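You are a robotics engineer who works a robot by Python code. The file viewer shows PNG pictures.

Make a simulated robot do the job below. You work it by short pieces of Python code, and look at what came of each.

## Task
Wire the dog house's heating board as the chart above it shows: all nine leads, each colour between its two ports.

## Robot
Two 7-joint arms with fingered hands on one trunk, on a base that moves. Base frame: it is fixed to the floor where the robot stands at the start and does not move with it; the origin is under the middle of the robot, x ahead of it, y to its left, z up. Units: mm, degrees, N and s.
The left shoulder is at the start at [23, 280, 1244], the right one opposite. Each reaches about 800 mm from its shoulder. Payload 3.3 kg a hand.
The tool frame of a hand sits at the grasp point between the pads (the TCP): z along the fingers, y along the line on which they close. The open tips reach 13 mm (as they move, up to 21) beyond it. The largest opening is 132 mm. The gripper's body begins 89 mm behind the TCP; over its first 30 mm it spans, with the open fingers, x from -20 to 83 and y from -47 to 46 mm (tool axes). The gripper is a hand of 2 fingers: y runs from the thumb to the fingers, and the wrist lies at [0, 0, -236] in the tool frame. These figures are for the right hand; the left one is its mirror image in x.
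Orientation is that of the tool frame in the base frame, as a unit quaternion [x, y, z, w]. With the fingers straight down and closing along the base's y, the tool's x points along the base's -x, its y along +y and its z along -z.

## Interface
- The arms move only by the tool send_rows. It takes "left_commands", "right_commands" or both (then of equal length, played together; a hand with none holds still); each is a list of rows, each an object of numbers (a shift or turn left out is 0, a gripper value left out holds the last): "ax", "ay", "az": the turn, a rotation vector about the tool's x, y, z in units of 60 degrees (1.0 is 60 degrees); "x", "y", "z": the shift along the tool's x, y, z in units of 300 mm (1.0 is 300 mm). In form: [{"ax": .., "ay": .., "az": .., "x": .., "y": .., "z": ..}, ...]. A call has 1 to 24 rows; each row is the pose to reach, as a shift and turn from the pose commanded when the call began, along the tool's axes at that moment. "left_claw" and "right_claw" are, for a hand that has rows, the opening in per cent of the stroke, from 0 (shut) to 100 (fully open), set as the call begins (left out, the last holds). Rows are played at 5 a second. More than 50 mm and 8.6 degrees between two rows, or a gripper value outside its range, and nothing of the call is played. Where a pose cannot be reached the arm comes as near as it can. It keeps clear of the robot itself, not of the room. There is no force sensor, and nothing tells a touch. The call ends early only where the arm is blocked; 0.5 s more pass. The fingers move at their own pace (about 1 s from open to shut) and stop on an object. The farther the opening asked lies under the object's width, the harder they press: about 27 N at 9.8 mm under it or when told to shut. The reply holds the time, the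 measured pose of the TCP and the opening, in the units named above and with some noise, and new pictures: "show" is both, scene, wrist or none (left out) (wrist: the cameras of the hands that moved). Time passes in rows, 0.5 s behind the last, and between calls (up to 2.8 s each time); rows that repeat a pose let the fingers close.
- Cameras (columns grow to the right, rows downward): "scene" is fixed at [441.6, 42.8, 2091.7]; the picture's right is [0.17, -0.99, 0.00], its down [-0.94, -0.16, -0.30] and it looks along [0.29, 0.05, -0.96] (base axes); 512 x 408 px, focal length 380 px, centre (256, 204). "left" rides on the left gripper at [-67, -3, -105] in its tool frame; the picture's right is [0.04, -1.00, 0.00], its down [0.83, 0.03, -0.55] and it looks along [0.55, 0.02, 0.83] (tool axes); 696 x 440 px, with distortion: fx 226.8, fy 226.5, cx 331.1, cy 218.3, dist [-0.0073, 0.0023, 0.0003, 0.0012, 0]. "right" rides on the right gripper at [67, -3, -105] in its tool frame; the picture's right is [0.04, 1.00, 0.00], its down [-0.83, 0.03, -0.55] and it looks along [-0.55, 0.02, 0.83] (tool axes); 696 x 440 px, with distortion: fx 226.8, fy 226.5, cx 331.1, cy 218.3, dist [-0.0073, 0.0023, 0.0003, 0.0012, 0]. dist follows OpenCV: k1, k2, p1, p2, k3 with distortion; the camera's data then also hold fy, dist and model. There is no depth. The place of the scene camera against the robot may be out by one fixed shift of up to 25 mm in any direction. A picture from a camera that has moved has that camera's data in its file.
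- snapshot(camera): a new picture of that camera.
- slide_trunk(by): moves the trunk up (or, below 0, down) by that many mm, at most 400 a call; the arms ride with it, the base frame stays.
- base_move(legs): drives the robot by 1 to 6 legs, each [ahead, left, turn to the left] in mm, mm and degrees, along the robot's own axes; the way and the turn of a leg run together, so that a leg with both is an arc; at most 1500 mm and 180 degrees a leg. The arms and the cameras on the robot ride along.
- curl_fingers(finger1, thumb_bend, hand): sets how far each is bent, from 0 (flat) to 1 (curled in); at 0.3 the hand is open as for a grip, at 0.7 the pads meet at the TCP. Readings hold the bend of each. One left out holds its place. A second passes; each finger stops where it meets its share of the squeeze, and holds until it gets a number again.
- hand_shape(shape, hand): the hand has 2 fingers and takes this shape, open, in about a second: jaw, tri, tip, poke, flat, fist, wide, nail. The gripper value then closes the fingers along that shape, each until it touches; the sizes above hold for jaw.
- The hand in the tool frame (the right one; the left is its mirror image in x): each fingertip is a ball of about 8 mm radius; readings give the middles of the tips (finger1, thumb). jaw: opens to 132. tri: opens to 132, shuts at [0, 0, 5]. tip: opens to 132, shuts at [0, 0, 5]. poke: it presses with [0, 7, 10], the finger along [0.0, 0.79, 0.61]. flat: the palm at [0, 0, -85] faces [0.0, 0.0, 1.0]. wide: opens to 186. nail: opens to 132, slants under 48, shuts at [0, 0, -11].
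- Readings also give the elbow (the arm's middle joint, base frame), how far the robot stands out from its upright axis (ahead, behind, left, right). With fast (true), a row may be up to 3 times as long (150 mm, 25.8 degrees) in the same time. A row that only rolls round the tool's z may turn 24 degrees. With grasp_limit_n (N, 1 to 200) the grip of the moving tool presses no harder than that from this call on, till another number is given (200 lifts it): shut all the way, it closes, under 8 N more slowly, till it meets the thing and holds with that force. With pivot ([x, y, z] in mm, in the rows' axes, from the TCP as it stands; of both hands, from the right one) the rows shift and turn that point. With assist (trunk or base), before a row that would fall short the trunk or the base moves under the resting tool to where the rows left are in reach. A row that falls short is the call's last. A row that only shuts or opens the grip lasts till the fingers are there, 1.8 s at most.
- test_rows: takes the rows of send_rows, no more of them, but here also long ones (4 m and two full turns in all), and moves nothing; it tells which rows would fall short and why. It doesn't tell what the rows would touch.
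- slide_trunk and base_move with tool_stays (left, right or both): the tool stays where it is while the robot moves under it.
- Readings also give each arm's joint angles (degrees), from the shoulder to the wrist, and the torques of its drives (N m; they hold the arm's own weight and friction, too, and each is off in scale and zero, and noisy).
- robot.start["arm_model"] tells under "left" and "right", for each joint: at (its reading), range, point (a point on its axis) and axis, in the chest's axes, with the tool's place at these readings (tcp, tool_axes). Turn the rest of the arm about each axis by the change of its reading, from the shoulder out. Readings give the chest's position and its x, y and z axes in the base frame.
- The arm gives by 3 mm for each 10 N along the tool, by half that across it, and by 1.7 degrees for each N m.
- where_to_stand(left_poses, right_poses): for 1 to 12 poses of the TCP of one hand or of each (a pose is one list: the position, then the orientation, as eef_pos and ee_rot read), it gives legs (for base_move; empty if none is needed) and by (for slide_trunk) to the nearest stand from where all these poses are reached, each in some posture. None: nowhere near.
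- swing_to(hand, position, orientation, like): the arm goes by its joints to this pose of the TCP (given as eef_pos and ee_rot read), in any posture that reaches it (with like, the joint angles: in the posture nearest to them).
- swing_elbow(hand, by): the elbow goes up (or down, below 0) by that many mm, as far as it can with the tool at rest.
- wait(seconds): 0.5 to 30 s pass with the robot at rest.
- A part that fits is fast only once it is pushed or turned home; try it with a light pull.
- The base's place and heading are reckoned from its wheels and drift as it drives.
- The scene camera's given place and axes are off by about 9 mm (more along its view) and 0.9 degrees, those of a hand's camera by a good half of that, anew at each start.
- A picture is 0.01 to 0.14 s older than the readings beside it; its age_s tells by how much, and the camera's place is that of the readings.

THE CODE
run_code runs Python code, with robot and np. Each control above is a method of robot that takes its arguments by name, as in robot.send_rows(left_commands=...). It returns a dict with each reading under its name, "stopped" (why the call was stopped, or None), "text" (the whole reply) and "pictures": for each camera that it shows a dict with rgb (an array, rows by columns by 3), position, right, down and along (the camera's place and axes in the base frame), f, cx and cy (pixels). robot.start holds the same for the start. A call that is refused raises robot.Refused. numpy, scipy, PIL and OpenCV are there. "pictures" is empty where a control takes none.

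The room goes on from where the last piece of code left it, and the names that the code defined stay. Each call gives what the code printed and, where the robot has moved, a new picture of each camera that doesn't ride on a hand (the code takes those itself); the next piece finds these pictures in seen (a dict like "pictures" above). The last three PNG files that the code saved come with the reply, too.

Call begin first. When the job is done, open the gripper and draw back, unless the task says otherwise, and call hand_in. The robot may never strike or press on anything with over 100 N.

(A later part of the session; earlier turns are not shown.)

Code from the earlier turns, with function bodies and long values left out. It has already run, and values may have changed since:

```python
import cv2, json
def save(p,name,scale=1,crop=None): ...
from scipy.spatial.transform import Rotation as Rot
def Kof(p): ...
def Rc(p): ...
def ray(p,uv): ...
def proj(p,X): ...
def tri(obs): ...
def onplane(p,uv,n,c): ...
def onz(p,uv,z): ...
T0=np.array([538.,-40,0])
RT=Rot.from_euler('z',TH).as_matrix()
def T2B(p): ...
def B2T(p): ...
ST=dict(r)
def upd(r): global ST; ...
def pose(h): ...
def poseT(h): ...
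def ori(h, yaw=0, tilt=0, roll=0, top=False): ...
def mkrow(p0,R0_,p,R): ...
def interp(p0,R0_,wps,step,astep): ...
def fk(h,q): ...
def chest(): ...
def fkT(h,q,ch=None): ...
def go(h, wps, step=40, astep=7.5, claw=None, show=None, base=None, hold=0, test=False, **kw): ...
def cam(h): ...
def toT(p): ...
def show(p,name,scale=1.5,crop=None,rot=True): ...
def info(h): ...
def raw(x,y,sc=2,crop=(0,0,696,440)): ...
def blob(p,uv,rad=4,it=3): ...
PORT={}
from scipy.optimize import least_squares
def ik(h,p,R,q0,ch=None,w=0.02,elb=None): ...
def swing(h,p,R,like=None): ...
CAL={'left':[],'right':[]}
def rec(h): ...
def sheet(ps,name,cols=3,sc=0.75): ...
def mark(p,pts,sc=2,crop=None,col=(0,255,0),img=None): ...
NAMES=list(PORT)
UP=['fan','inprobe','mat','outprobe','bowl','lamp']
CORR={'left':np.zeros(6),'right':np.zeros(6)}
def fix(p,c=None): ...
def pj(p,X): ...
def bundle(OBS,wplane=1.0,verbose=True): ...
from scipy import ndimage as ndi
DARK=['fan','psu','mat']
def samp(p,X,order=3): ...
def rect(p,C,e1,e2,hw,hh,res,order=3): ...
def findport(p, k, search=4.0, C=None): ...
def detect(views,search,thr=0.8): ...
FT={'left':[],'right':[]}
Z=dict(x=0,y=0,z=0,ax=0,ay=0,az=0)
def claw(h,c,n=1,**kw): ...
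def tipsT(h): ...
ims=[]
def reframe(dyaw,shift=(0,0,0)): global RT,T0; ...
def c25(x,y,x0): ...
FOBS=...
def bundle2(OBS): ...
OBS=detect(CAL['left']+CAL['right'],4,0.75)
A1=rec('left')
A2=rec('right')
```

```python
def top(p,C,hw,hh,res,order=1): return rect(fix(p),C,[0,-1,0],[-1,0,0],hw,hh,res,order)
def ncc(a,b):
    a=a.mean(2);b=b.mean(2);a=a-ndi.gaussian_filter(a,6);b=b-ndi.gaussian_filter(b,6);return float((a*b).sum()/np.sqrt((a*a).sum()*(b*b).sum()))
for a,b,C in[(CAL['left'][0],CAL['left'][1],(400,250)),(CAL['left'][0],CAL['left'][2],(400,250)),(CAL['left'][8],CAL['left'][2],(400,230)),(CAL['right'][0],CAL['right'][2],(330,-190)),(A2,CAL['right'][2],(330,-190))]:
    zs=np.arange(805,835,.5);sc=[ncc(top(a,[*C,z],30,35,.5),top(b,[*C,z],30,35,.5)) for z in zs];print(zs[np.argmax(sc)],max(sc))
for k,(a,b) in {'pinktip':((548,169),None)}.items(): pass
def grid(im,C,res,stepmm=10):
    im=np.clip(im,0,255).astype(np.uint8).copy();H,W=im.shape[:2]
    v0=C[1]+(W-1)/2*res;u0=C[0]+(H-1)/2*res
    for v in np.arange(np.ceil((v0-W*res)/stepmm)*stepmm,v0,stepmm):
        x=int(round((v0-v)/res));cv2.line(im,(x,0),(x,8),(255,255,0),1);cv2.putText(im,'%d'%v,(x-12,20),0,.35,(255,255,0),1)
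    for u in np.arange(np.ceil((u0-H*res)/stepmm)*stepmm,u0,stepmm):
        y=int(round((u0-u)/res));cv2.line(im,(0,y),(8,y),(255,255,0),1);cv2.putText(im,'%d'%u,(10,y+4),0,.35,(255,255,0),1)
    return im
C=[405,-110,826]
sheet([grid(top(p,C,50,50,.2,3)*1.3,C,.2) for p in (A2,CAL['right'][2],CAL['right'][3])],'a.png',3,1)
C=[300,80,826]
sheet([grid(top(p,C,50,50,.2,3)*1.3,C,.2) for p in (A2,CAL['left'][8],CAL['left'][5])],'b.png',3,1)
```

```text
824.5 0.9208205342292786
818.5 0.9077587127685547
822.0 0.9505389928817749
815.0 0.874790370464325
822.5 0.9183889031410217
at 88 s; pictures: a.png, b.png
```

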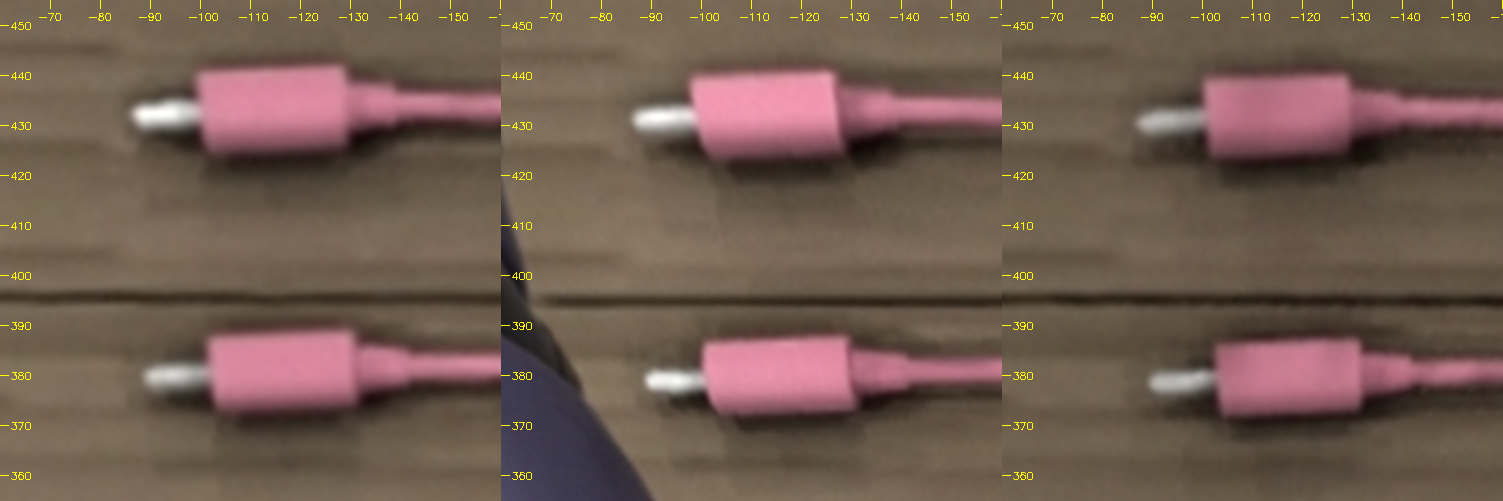

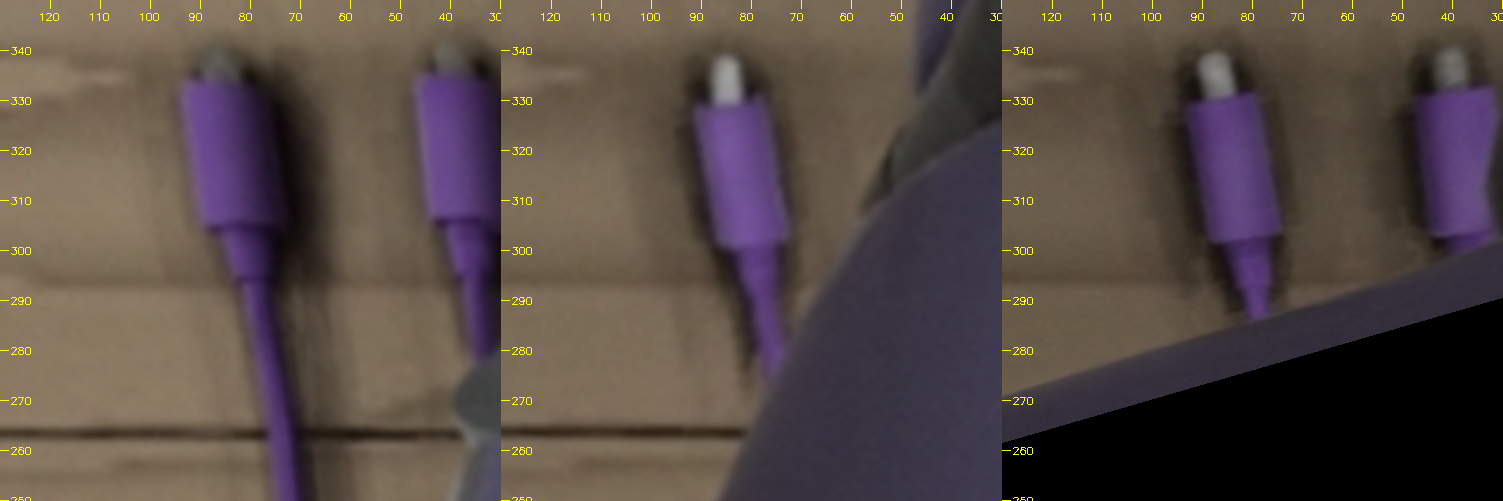

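```python
ZT=820.;RB=6.25;LBODY=29.
JACK=['yellow','green','pink']
def pin(col): return (1.75,13.5) if col in JACK else (2.75,9.5)
def axis(yaw,pitch=0):
    y,p=np.radians([yaw,pitch]);return np.array([np.cos(y)*np.cos(p),np.sin(y)*np.cos(p),np.sin(p)])
def ring(C,a,r,n=40):
    e1=np.cross(a,[0,0,1.]);e1/=np.linalg.norm(e1);e2=np.cross(a,e1);t=np.linspace(0,2*np.pi,n,endpoint=False)
    return C+r*(np.outer(np.cos(t),e1)+np.outer(np.sin(t),e2))
def parts(F,a,col):
    rp,lp=pin(col)   # F = centre of body's front face
    return [np.r_[ring(F,a,RB),ring(F-LBODY*a,a,RB)],np.r_[ring(F-LBODY*a,a,3.9),ring(F-(LBODY+10)*a,a,2.8)],np.r_[ring(F,a,rp),ring(F+(lp-.7)*a,a,rp),ring(F+lp*a,a,rp*.7)]]
def hull(q,X): return cv2.convexHull(pj(q,X).astype(np.float32))[:,0]
def zoom(p,c,half=45,sc=6,gain=1.0,plugs=(),pts=(),gam=1.0):
    q=fix(p);c=np.round(c).astype(int);x0,y0=c-half
    M=np.array([[sc,0,(-x0+.5)*sc-.5],[0,sc,(-y0+.5)*sc-.5]],float)
    im=cv2.warpAffine(p['rgb'],M,(2*half*sc,2*half*sc),flags=cv2.INTER_CUBIC)
    im=np.clip(255*(im/255.*gain)**gam,0,255).astype(np.uint8)
    f=lambda uv:((np.atleast_2d(uv)@M[:,:2].T+M[:,2])*16).round().astype(np.int32)
    for F,a,col in plugs:
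        for X in parts(F,a,col): cv2.polylines(im,[f(hull(q,X))],True,(0,255,255),1,cv2.LINE_AA,4)
    for X in pts: cv2.circle(im,tuple(int(t) for t in f(pj(q,X))[0]),40,(0,255,0),1,cv2.LINE_AA,4)
    for t in range(-(-x0//10)*10,x0+2*half,10):
        x=int((t-x0+.5)*sc);cv2.line(im,(x,0),(x,6),(255,255,0),1);cv2.putText(im,str(t),(x-11,17),0,.35,(255,255,0),1)
    for t in range(-(-y0//10)*10,y0+2*half,10):
        y=int((t-y0+.5)*sc);cv2.line(im,(0,y),(6,y),(255,255,0),1);cv2.putText(im,str(t),(8,y+4),0,.35,(255,255,0),1)
    return im
def cmap(p,col):
    # 0..1 likeness to the lead's colour, roughly linear in coverage
    g=p['rgb'].astype(float);R,G,B=g[...,0],g[...,1],g[...,2];s=(R+G+B)/3+12
    if col=='red': m=((R-G)/s-.25)/.85
    elif col=='blue': m=((B-R)/s-.15)/.75
    elif col=='orange': m=((R-B)/s-.42)/.85
    elif col=='yellow': m=((G-B)/s-.25)/.7
    elif col=='green': m=((G-R)/s+.05)/.7
    elif col=='purple': m=(((R+B)/2-G)/s-.1)/.45
    elif col=='pink': m=(((R+B)/2-G)/s-.02)/.26
    elif col=='white': m=(B-85)/60
    elif col=='black': m=(1-(R-B)/s/.22)*np.clip((95-s)/15,0,1)
    return np.clip(m,0,1)
def sdf_poly(P,H):
    E=np.roll(H,-1,0)-H;L=np.linalg.norm(E,axis=1);k=L>1e-3;H=H[k];E=E[k]/L[k,None];N=np.c_[E[:,1],-E[:,0]]
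    if ((H.mean(0)-H[0])@N[0])>0:N=-N
    return (P@N.T-(H*N).sum(1)).max(1)
def hull64(q,X):
    uv=pj(q,X);return uv[cv2.convexHull(uv.astype(np.float32),returnPoints=False)[:,0]]
def fingermask(p,P,grow=1.5):
    if 'tips' not in p:return np.ones(len(P),bool)
    q=fix(p);ok=np.ones(len(P),bool);tp,R=p['tool']
    for T in p['tips']:
        sg=np.sign((T-tp)@R[:,1])
        for t in np.linspace(0,22,8):
            X=T+t*(sg*.75*R[:,1]-.66*R[:,2]);d=(X-q['position'])@q['along']
            ok&=np.linalg.norm(P-pj(q,X),axis=1)>(8.4+(t>12)*4)*q['f']/d+grow
    return ok
def plugres(p,col,F,a,margin=6):
    q=fix(p);m=cmap(p,col);H=[hull64(q,X) for X in parts(F,a,col)]
    lo=np.maximum(np.floor(np.vstack(H).min(0)-margin),0).astype(int);hi=np.minimum(np.ceil(np.vstack(H).max(0)+margin),[695,439]).astype(int)
    yy,xx=np.mgrid[lo[1]:hi[1]+1,lo[0]:hi[0]+1];P=np.c_[xx.ravel(),yy.ravel()].astype(float)
    cab=hull64(q,np.r_[ring(F-38*a,a,5),ring(F-60*a,a,8)])
    k=(np.minimum(sdf_poly(P,H[0]),sdf_poly(P,H[1]))<margin)&(sdf_poly(P,cab)>0)&fingermask(p,P)
    if col in('white','black'):k&=(sdf_poly(P,H[2])>1.5)
    P=P[k];y=m[P[:,1].astype(int),P[:,0].astype(int)]
    def f(F,a):
        X=parts(F,a,col);d=np.minimum(sdf_poly(P,hull64(q,X[0])),sdf_poly(P,hull64(q,X[1])))
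        return 1/(1+np.exp(np.clip(d/.6,-30,30)))-y
    return f
def fit_table(p,col,F,yaw,z=None):
    z=ZT+RB if z is None else z;x=np.array([F[0],F[1],yaw],float)
    for mg in(9,5,4):
        f=plugres(p,col,np.r_[x[:2],z],axis(x[2]),mg)
        s=least_squares(lambda x:f(np.r_[x[:2],z],axis(x[2])),x,x_scale=[1,1,3],diff_step=None,loss='soft_l1',f_scale=.4);x=s.x
    return np.r_[x[:2],z],x[2],float(np.sqrt(np.mean(s.fun**2)))
def px2plug(p,front,back,sc=2):
    q=fix(p);A=onz(q,(np.array(front)+.5)/sc-.5,ZT+RB);B=onz(q,(np.array(back)+.5)/sc-.5,ZT+RB)
    return A,np.degrees(np.arctan2(*(A-B)[[1,0]]))
ims=[]
for p,col,fr,bk in[(A1,'red',(514,36),(524,95)),(A1,'red',(419,68),(429,122)),(A2,'pink',(570,250),(620,250)),(A2,'purple',(236,314),(237,364))]:
    F,yaw,e=fit_table(p,col,*px2plug(p,fr,bk));print(F,yaw,e);ims.append(zoom(p,pj(fix(p),F-12*axis(yaw)),32,7,1.2,[(F,axis(yaw),col)]))
sheet(ims,'a.png',4,1)
```

```text
[392.81 450.26 826.25] 12.541968521898168 0.08823848643170694
[379.16 499.86 826.25] 11.222114898314668 0.07214975056196175
[ 380.04 -103.19  826.25] 91.39220434244199 0.17974993159538727
[330.59  84.65 826.25] 9.50038963607673 0.23345949797987728
at 88 s; pictures: a.png
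```

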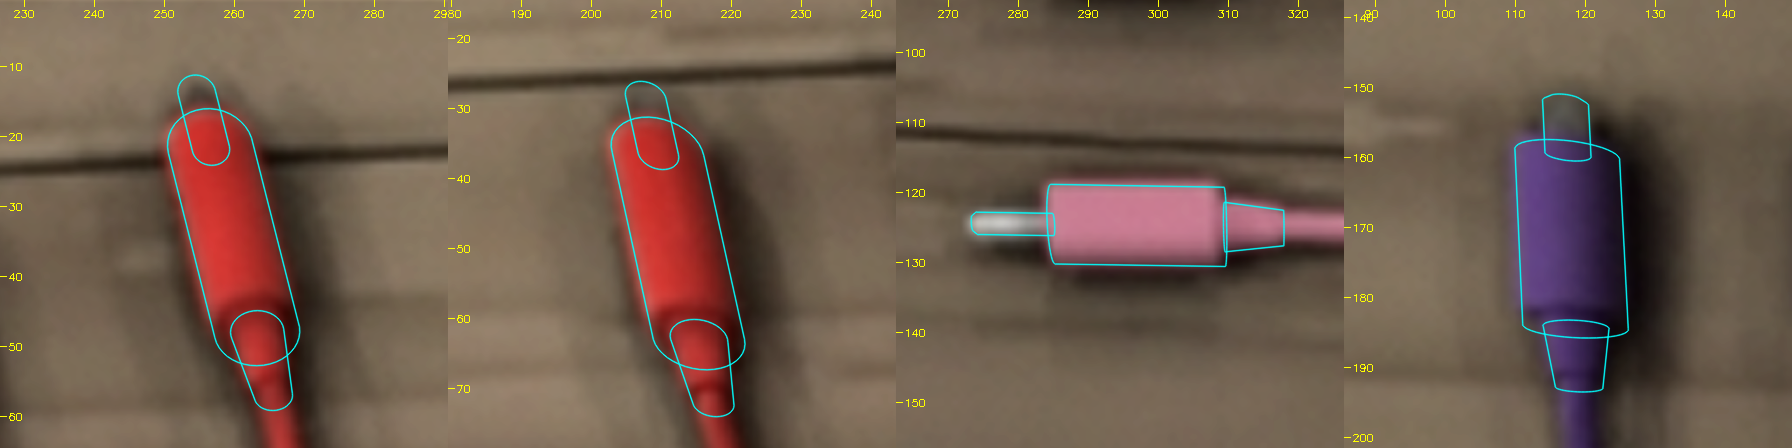

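```python
def rec(h):
    p=cam(h);p['tool']=poseT(h);p['h']=h;p['tips']=tipsT(h);p['w']=ST[h+'_width'];return p
def gpose(h,F,yaw,dz=0,tilt=52,back=15,roll=0):
    R=ori(h,yaw,tilt,roll,top=True);G=np.array(F)-back*axis(yaw);G[2]=ZT+8.3+dz
    return G-4.8*R[:,2],R
def settle(h,p,R,n=2,tol=.4,**kw):
    r=go(h,(p,R),hold=1,**kw)
    for i in range(n):
        if r.get('stopped'):break
        pp,RR=poseT(h)
        if np.linalg.norm(pp-p)<tol and Rot.from_matrix(RR.T@R).magnitude()<.004:break
        r=go(h,(p,R),hold=1)
    return r
def rel(h,d,step=10,hold=0,**kw):
    p,R=poseT(h);return go(h,(p+np.array(d,float),R),step=step,hold=hold,**kw)
F,yaw=np.array([392.8,450.3,826.25]),12.5
go('left',gpose('left',F,yaw,70),claw=24)
settle('left',*gpose('left',F,yaw,22));info('left')
p=rec('left');F,yaw,e=fit_table(p,'red',F,yaw);print(F,yaw,e)
sheet([zoom(p,pj(fix(p),F-12*axis(yaw)),60,6,1.2,[(F,axis(yaw),'red')],p['tips'])],'a.png',1,1);show(p,'b.png',1.5,rot=False)
```

```text
left p [374.73 446.36 854.  ] z [ 0.77  0.18 -0.62] w 30.9 q [99.9, 56.0, -124.1, 100.2, -26.7, -42.1, -136.9] elb [  17.58  536.94 1152.3 ]
[396.42 449.91 826.25] 12.379043207714139 0.09522661624883379
at 92 s; pictures: scene, a.png, b.png
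```

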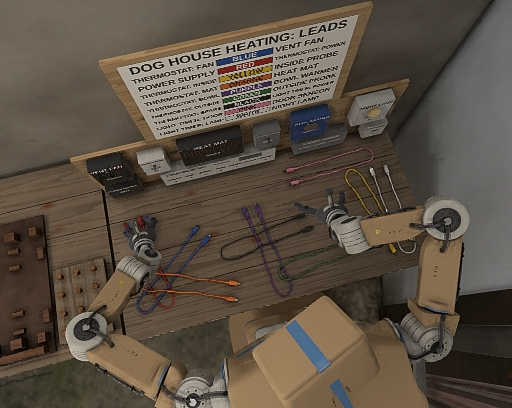

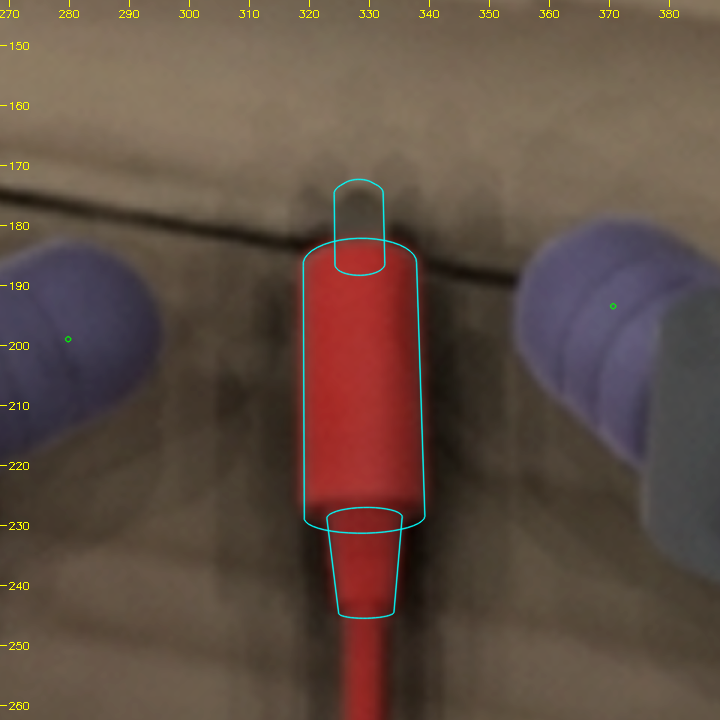

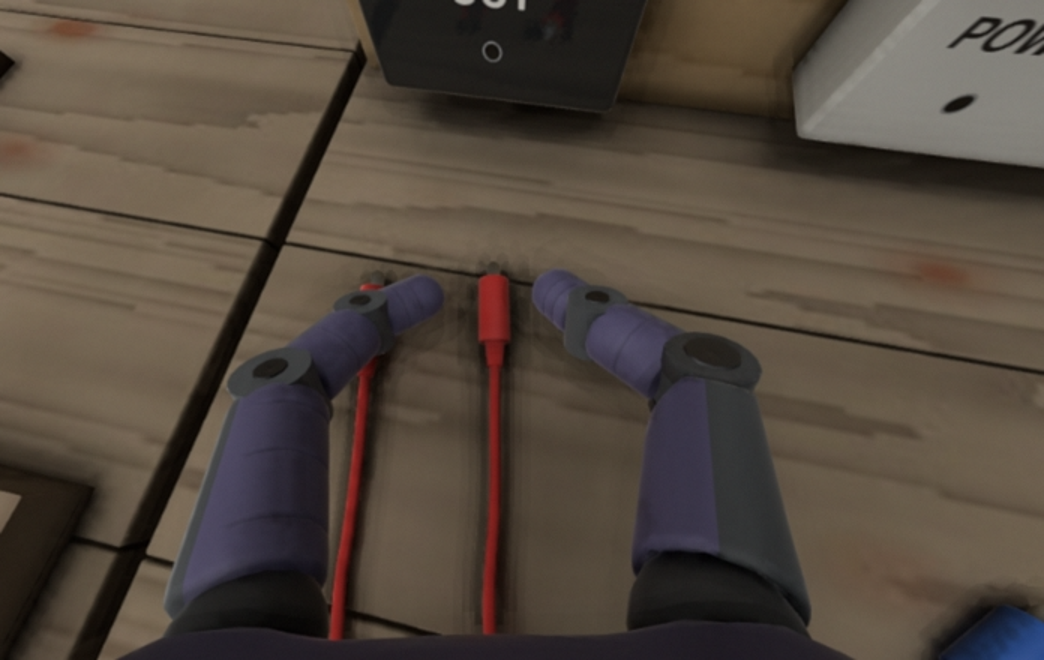

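```python
claw('left',18,2)
settle('left',*gpose('left',F,yaw,6));info('left')
for i in range(7):
    p0=poseT('left')[0];rel('left',[0,0,-1.5],hold=0);p1=poseT('left')[0]
    print(p1,(p1-p0),ST['left_joint torques'],ST['left_fingertips'])
    if i>0 and p0[2]-p1[2]<0.7:break
p=rec('left');F2,yaw2,e=fit_table(p,'red',F,yaw);print(F2,yaw2,e)
sheet([zoom(p,pj(fix(p),F-12*axis(yaw)),60,6,1.2,[(F,axis(yaw),'red')],p['tips'])],'a.png',1,1)
```

```text
left p [376.89 446.03 837.9 ] z [ 0.77  0.17 -0.62] w 22.7 q [98.5, 55.5, -124.4, 98.7, -24.2, -41.4, -138.4] elb [  19.98  531.11 1140.9 ]
[378.3  445.27 836.2 ] [ 1.41 -0.76 -1.7 ] [10.87, -0.74, 5.12, 0.0, 0.96, -0.46, -0.04] [[-0.5, 18.4, 4.7], [0.0, -20.3, 5.2]]
[377.51 444.98 833.3 ] [-0.8 -0.3 -2.9] [10.94, -0.67, 5.0, -0.1, 0.91, -0.45, -0.06] [[-0.5, 18.4, 4.7], [0.0, -20.3, 5.2]]
[377.52 444.75 833.1 ] [ 0.01 -0.22 -0.2 ] [9.02, -0.88, 3.77, -0.18, 0.41, -0.1, -0.05] [[-0.5, 18.4, 4.7], [0.0, -20.3, 5.2]]
[395.06 449.54 826.25] 12.458287631791682 0.09269221164577104
at 97 s; pictures: scene, a.png
```

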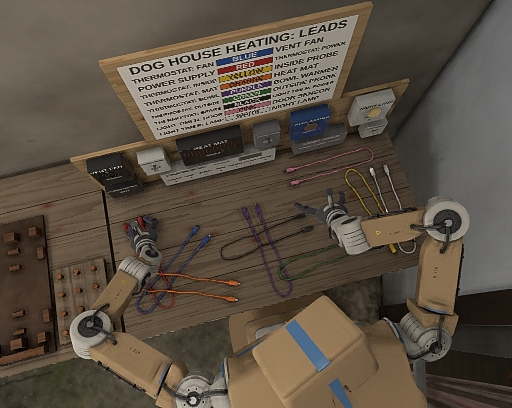

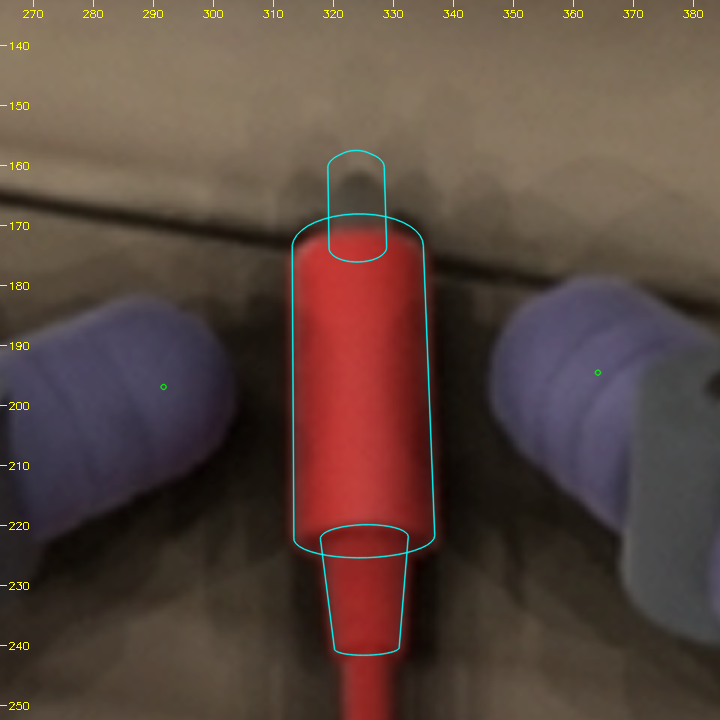

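```python
def chk(h,p,R,w=0.05):
    q,e,pts,m=ik(h,np.array(p,float),R,np.array(ST[h+'_joint angles']),w=w);print('ik',q.round(0),'err',round(e,1),'elb',pts[3].round(0),'wr',pts[5].round(0),'margin',round(m));return q
Ro=ori('right',70,72,top=True)
for P in([340,200,880],[340,150,880]):chk('right',P,Ro)
print(go('right',[(np.array([300,0,960]),ori('right',45,60,top=True)),(np.array([340,200,885]),Ro)],test=True)['text'])
```

```text
ik [  81.  -11. -129.   41.   20.   15. -165.] err 0.3 elb [  88. -179. 1066.] wr [263. -11. 953.] margin 7
ik [  85.   -2. -131.   54.   23.   12. -167.] err 0.2 elb [ 100. -228. 1082.] wr [263. -61. 953.] margin 5
every row is in reach
right fingertips at the last pose, as now bent (base frame): [[838.0, 295.0, 886.0], [690.0, 282.0, 887.0]]
at 97 s; pictures: scene
```

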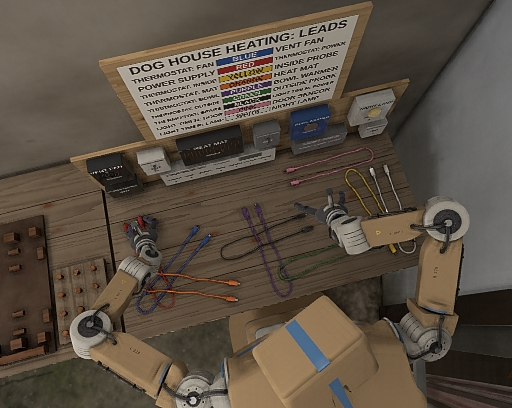

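```python
Ro=ori('right',68,68,top=True)
go('right',[(np.array([300,0,960]),ori('right',45,60,top=True)),(np.array([350,215,875]),Ro)],claw=10,hold=2);info('right')
o=rec('right');show(o,'a.png',1.5,rot=False)
sheet([zoom(o,pj(fix(o),F2-12*axis(yaw)),45,9,1.3,[(F2,axis(yaw),'red')],tipsT('left'))],'b.png',1,1)
```

```text
right p [350.36 215.62 877.  ] z [ 0.35  0.86 -0.37] w 12.5 q [81.2, -14.1, -121.5, 37.4, 8.2, 15.6, -169.7] elb [  82.7  -161.68 1068.3 ]
at 101 s; pictures: scene, a.png, b.png
```

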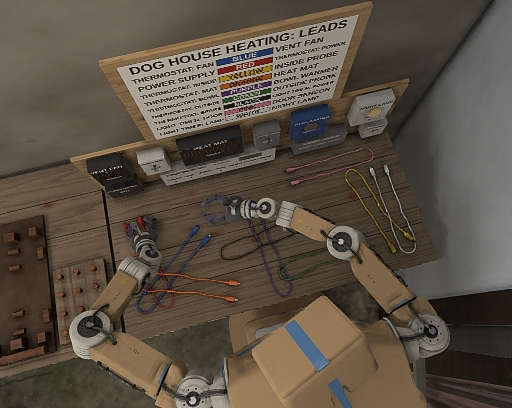

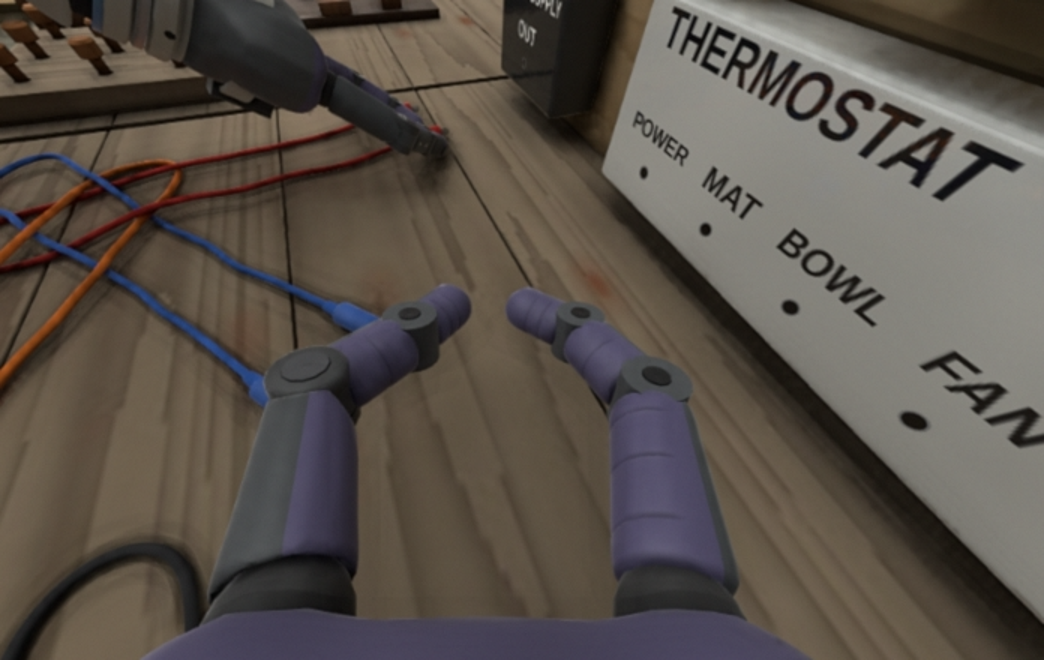

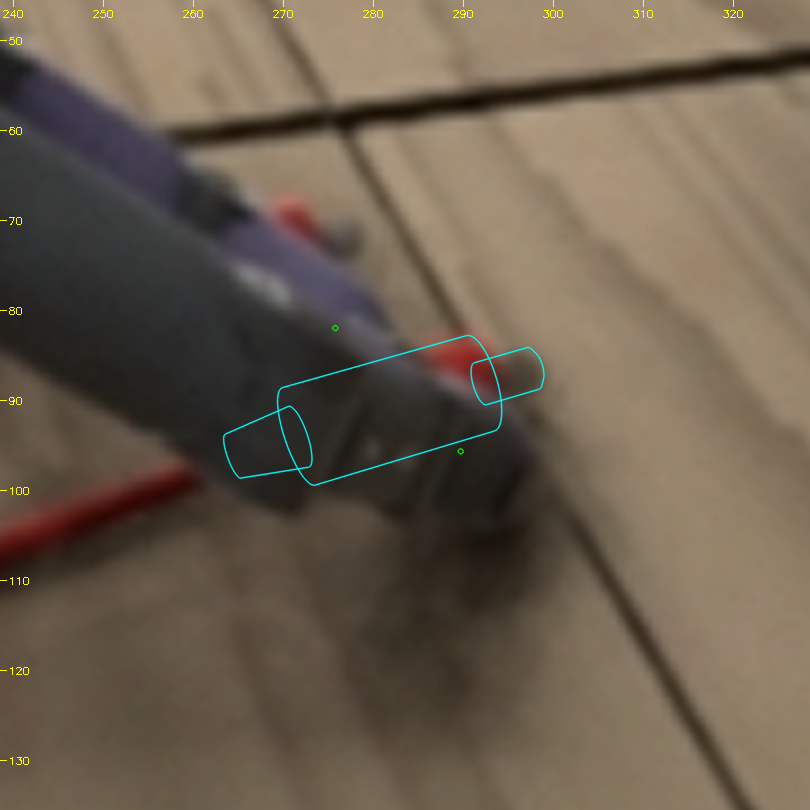

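```python
def inhand(h,F,a):
    p,R=poseT(h);return R.T@(F-p),R.T@a
def outhand(h,Fh,ah,tool=None):
    p,R=tool or poseT(h);return p+R@Fh,R@ah
claw('left',0,6);info('left');print(ST['left_fingertips'])
g1=rec('left');F3,yaw3,e=fit_table(g1,'red',F2,yaw2);print(F3,yaw3,e);Fh,ah=inhand('left',F3,axis(yaw3));print(Fh,ah)
rel('left',[0,0,35],step=8,hold=2);info('left');print(ST['left_fingertips'])
g2=rec('left');o=rec('right');Fw,aw=outhand('left',Fh,ah)
sheet([zoom(g1,pj(fix(g1),F3-12*axis(yaw3)),50,6,1.2,[(F3,axis(yaw3),'red')],g1['tips']),zoom(g2,pj(fix(g2),Fw-12*aw),50,6,1.2,[(Fw,aw,'red')],g2['tips']),zoom(o,pj(fix(o),Fw-12*aw),30,10,1.2,[(Fw,aw,'red')])],'a.png',3,1)
```

```text
left p [378.79 446.59 832.7 ] z [ 0.77  0.17 -0.62] w 5.9 q [97.8, 55.1, -124.5, 98.1, -23.2, -41.6, -138.8] elb [  23.08  534.53 1138.7 ]
[[-0.3, 11.3, 5.5], [0.0, -10.1, 3.0]]
[394.79 450.62 826.25] 11.986600330528585 0.10465986436574694
[-5.12  0.52 16.95] [-0.62 -0.01  0.79]
left p [378.34 445.59 866.4 ] z [ 0.77  0.17 -0.62] w 5.0 q [102.7, 56.8, -121.7, 101.2, -31.8, -40.4, -135.8] elb [  13.92  537.84 1152.9 ]
[[0.3, 11.7, 6.7], [-0.1, -11.6, 4.7]]
at 104 s; pictures: scene, a.png
```

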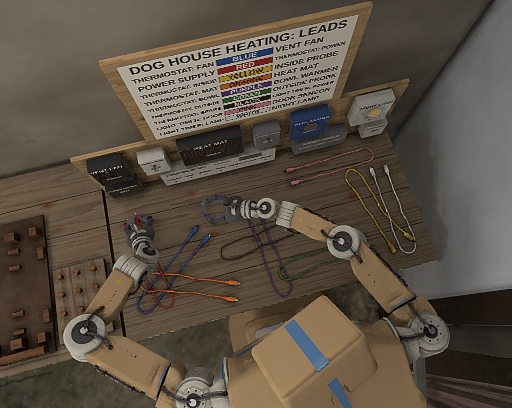

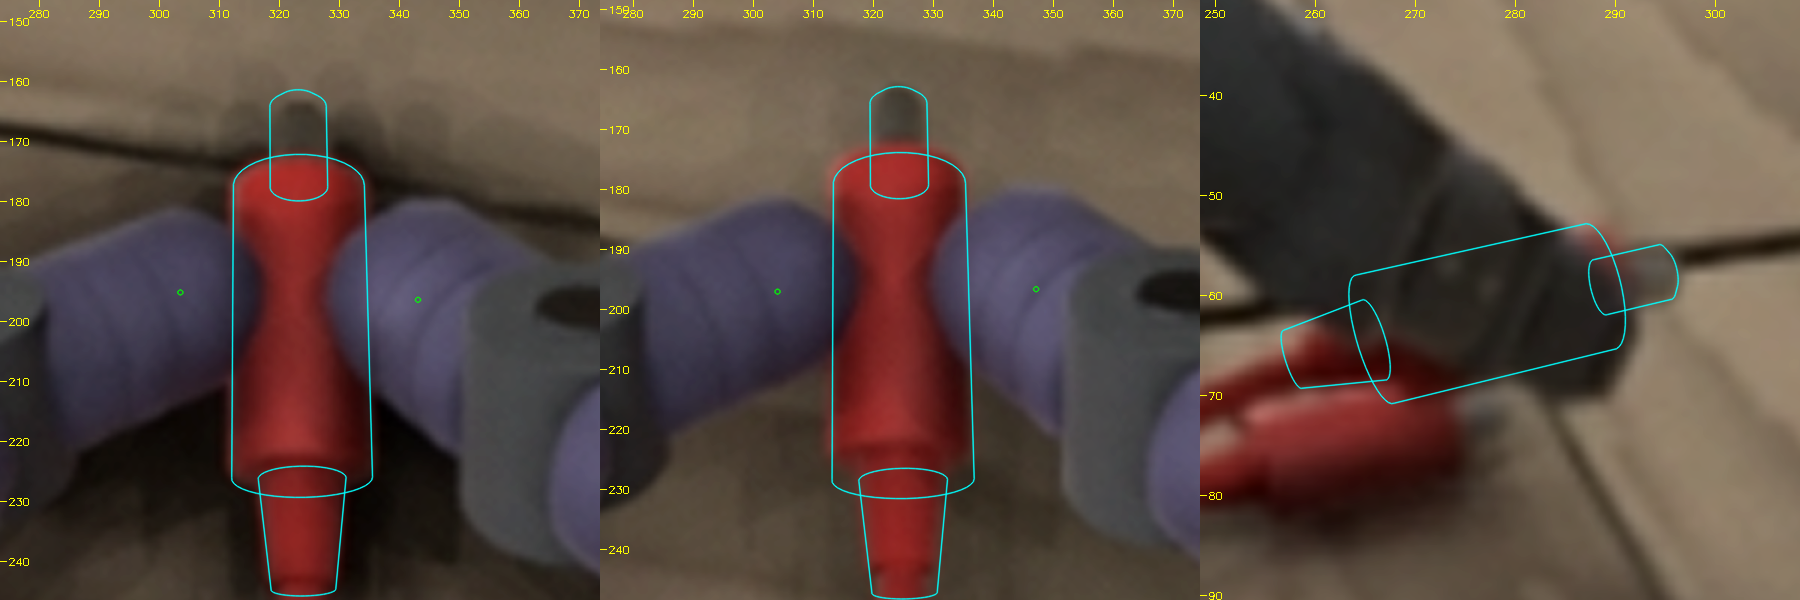

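```python
def fix(p,c=None):
    c=(CORR[p['h']]+p.get('d',0)) if c is None else c
    q=dict(p);R=Rc(p);q['position']=p['position']+R@c[:3];R=R@Rot.from_rotvec(c[3:6],degrees=True).as_matrix()
    q['right'],q['down'],q['along']=R.T;return q
FILLED=set()
def locate(p,target=None,skip=(),extra=(),search=4.0,vb=True):
    p.pop('d',None)
    for it in range(2):
        q=fix(p);O=[(k,uv) for k,uv in extra]
        for k in NAMES:
            if k in FILLED or k in skip or k in [e[0] for e in extra] or np.linalg.norm(PORT[k]-q['position'])>420:continue
            f=findport(q,k,search if it==0 else 2.0)
            if f and f[1]>(.78 if k not in DARK else .55):O.append((k,f[0]))
        if not O:print('no ports');return []
        X=np.array([PORT[k] for k,_ in O]);U=np.array([uv for _,uv in O],float);W=np.array([2.5 if k==target else 1 for k,_ in O])[:,None]
        r=lambda d:(pj(fix(p,CORR[p['h']]+d),X).reshape(-1,2)-U)
        s=least_squares(lambda d:np.r_[(r(d)*W/.2).ravel(),d/np.array([1,1,1,.12,.12,.12])],np.zeros(6),loss='soft_l1',f_scale=2);p['d']=s.x
    if vb:print(p['h'],'loc',Rc(p)@s.x[:3],s.x[3:],{k:tuple(np.round(e,1).tolist()) for (k,_),e in zip(O,r(s.x))})
    return O
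def truetool(p):
    # tool pose in the board frame, from this picture's fix
    a=fix(p,CORR[p['h']]);b=fix(p);Ra=np.array([a['right'],a['down'],a['along']]).T;Rb=np.array([b['right'],b['down'],b['along']]).T;Q=Rb@Ra.T
    return b['position']+Q@(p['tool'][0]-a['position']),Q@p['tool'][1]
def yp(a): return np.degrees([np.arctan2(a[1],a[0]),np.arcsin(a[2])])
def fingermask(p,P,grow=1.5):
    if 'tips' not in p:return np.ones(len(P),bool)
    q=fix(p,CORR[p['h']]);ok=np.ones(len(P),bool);tp,R=p['tool']
    for T in p['tips']:
        sg=np.sign((T-tp)@R[:,1])
        for t in np.linspace(0,22,8):
            X=T+t*(sg*.75*R[:,1]-.66*R[:,2]);d=(X-q['position'])@q['along']
            ok&=np.linalg.norm(P-pj(q,X),axis=1)>(8.6+(t>12)*4)*q['f']/d+grow
    return ok
def fit_hand(p,col,Fh,ah,sp=(.6,.6,.6),sa=(3,4),back=15):
    # fit in the tool frame: shift of the gripped point, and turn about it
    tool=truetool(p);G0=Fh-back*ah;n=np.cross(ah,[0,1,0]);n/=np.linalg.norm(n);y=np.cross(n,ah);x=np.zeros(5)
    def mk(x):
        a=ah+np.radians(x[3])*y+np.radians(x[4])*n;a/=np.linalg.norm(a);return G0+x[0]*ah+x[1]*y+x[2]*n+back*a,a
    for mg in(6,4):
        f=plugres(p,col,*outhand(None,*mk(x),tool),mg)
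        s=least_squares(lambda x:np.r_[f(*outhand(None,*mk(x),tool)),.5*x/np.r_[sp,sa]],x,x_scale=[1,1,1,3,3],loss='soft_l1',f_scale=.4);x=s.x
    return *mk(x),x
def target(h,k,col,Fh,ah,gap,roll=0,Rkeep=None):
    # tool pose that puts the pin's tip gap before port k, plug along the board's normal
    Rn=ori(h,0,52,roll,top=True) if Rkeep is None else Rkeep;a=Rn@ah;w=np.cross(a,NB);R=Rot.from_rotvec(w/max(np.linalg.norm(w),1e-9)*np.arcsin(np.linalg.norm(w))).as_matrix()@Rn
    return PORT[k]-NB*(gap+pin(col)[1])-R@Fh,R
NB=axis(-0.18)
Fh,ah,x=fit_hand(g2,'red',Fh,ah);print(Fh,ah,x)
P,R=target('left','tpower','red',Fh,ah,12)
go('left',[(np.array([385,380,885]),None),(P-[25,0,-5],R)],step=15)
settle('left',P,R,step=8);info('left')
g=rec('left');o=rec('right');locate(g,'tpower');locate(o,'tpower')
Fh,ah,x=fit_hand(g,'red',Fh,ah);print(Fh,ah,x);Fw,aw=outhand(None,Fh,ah,truetool(g));print(Fw+9.5*aw-PORT['tpower'],yp(aw))
sheet([zoom(g,pj(fix(g),Fw),55,7,1.2,[(Fw,aw,'red')],[PORT['tpower']]),zoom(o,pj(fix(o),Fw),35,11,1.2,[(Fw,aw,'red')],[PORT['tpower']])],'a.png',2,1)
sheet([g,o],'b.png',2,1.2)
```

```text
[-3.04  0.93 21.67] [-0.47 -0.    0.88] [  2.66   0.31  -1.87   0.41 -10.45]
left p [438.66 289.07 871.3 ] z [ 0.89  0.   -0.47] w 5.5 q [98.2, 35.2, -125.1, 93.8, -15.8, -48.1, -139.1] elb [  86.58  455.5  1142.2 ]
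left loc [0.74 0.75 0.12] [ 0.02  0.03 -0.11] {'tpower': (-0.0, 0.0), 'tmat': (0.0, -0.0), 'tbowl': (-0.0, -0.0), 'tfan': (-0.1, 0.1), 'tin': (0.1, -0.1)}
right loc [ 0.12  1.73 -0.25] [ 0.01 -0.03 -0.02] {'tpower': (0.0, 0.0), 'tmat': (-0.0, -0.1), 'tbowl': (-0.0, -0.1), 'tfan': (0.0, 0.0)}
[-0.43 -0.36 22.66] [-0.53 -0.02  0.85] [-0.3  -0.92 -3.82 -1.4   4.01]
[-9.61 -1.5  -2.75] [-1.06  4.13]
at 108 s; pictures: scene, a.png, b.png
```

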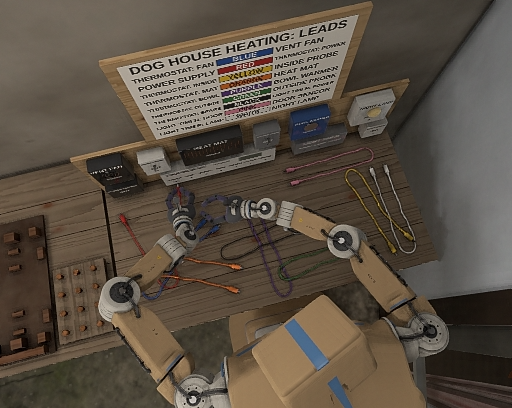

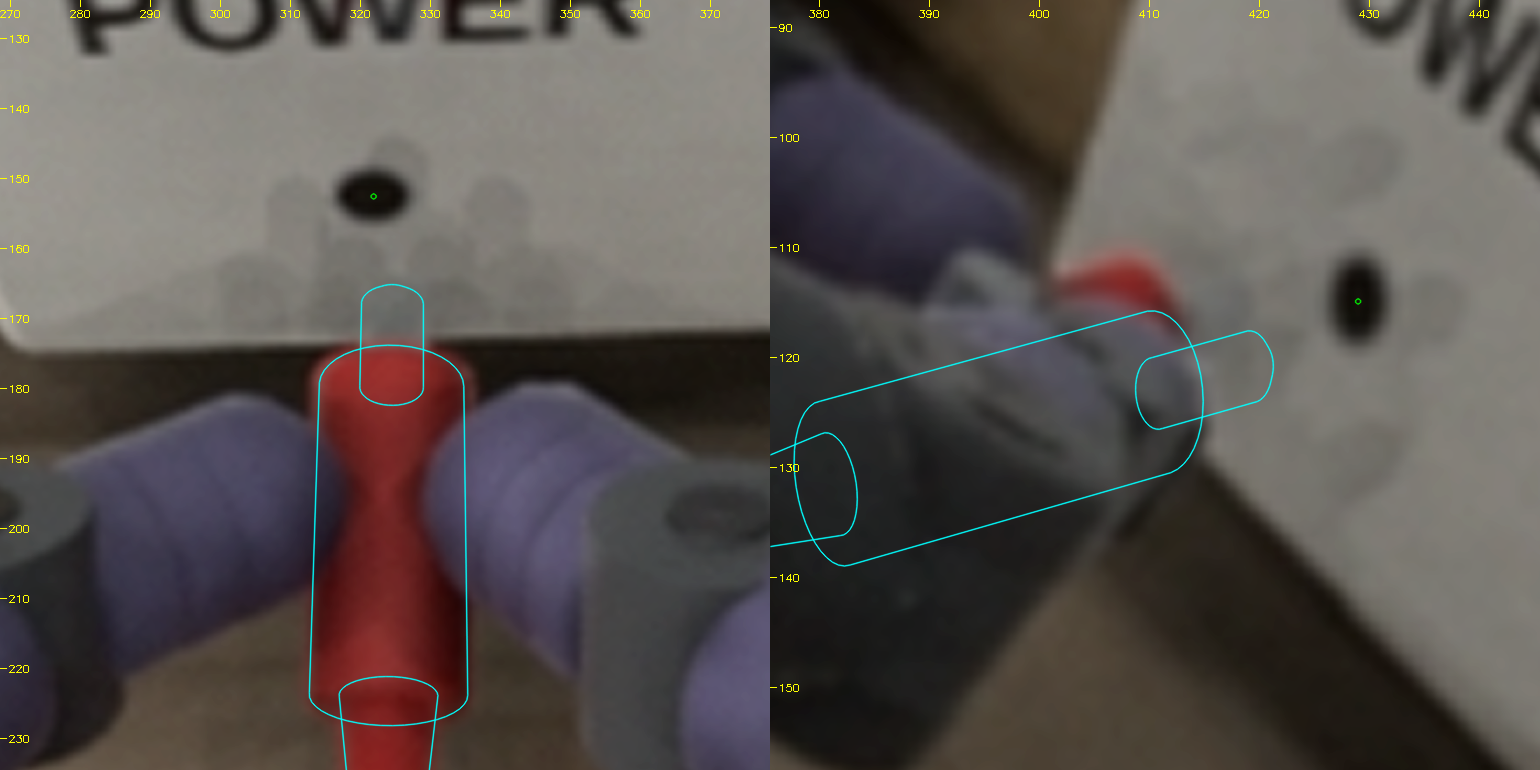

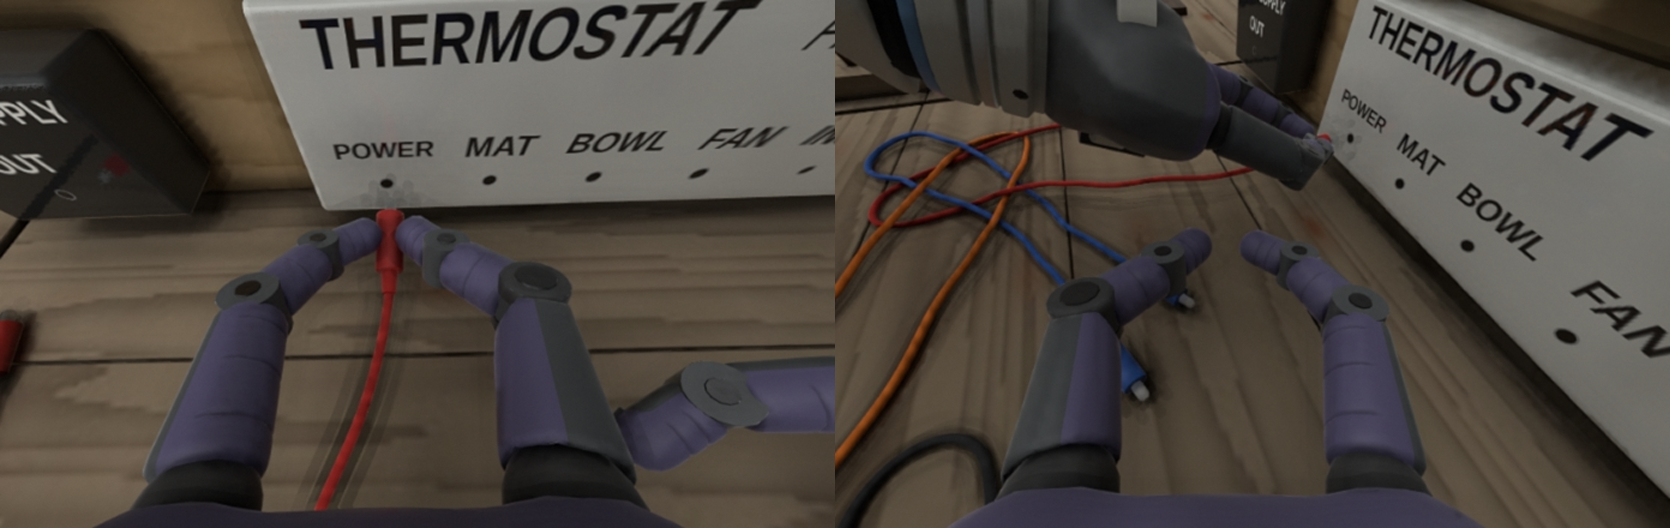

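```python
locate(g1);F3,yaw3,e=fit_table(g1,'red',F2,yaw2);tp,tR=truetool(g1);Fh0,ah0=tR.T@(F3-tp),tR.T@axis(yaw3);print(Fh0,ah0)
Fh,ah=Fh0+np.array([0.1,0,1.0]),ah0
Fw,aw=outhand(None,Fh,ah,truetool(g));print(Fw+9.5*aw-PORT['tpower'],yp(aw))
i1=[zoom(g,pj(fix(g),Fw),45,6,1.2,[(Fw,aw,'red')],[PORT['tpower']]),zoom(o,pj(fix(o),Fw),27,10,1.2,[(Fw,aw,'red')],[PORT['tpower']])]
P,R=target('left','tpower','red',Fh,ah,10)
settle('left',P,R,step=6,astep=3);info('left')
Ro=ori('right',80,66,top=True);chk('right',[415,170,880],Ro)
go('right',(np.array([410,170,885]),Ro),hold=2);info('right')
g=rec('left');o=rec('right');locate(g,'tpower');locate(o,'tpower')
Fw,aw=outhand(None,Fh,ah,truetool(g));print(Fw+9.5*aw-PORT['tpower'],yp(aw))
sheet(i1+[zoom(g,pj(fix(g),Fw),45,6,1.2,[(Fw,aw,'red')],[PORT['tpower']]),zoom(o,pj(fix(o),Fw),27,10,1.2,[(Fw,aw,'red')],[PORT['tpower']])],'a.png',2,1)
sheet([g,o],'b.png',2,1.2)
```

```text
no ports
[-5.12  0.53 16.95] [-0.62 -0.01  0.79]
[-11.78  -0.45   4.55] [-0.06 10.47]
left p [442.05 290.71 872.2 ] z [ 0.79  0.01 -0.61] w 5.6 q [100.5, 33.0, -118.4, 87.5, -34.0, -35.1, -132.1] elb [  91.98  443.25 1158.  ]
ik [  79.  -17. -122.   12.    8.   42. -172.] err 41.9 elb [  77. -147. 1053.] wr [319. -47. 987.] margin 0
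right p [365.07 207.14 880.9 ] z [ 0.31  0.88 -0.37] w 12.4 q [79.6, -17.1, -122.7, 25.1, 9.6, 26.7, -168.3] elb [  74.27 -147.16 1058.5 ]
left loc [-0.3   0.47 -0.01] [-0.01 -0.05 -0.05] {'tpower': (-0.0, 0.0), 'tmat': (0.1, -0.1), 'tbowl': (0.0, -0.0), 'tfan': (-0.0, 0.0)}
right loc [0.29 1.1  0.08] [ 0.03 -0.01 -0.01] {'tpower': (0.0, 0.0), 'tmat': (-0.0, -0.0), 'tbowl': (0.0, -0.0), 'tfan': (-0.0, 0.0)}
[-10.55   1.01   1.03] [-0.01  0.44]
at 112 s; pictures: scene, a.png, b.png
```

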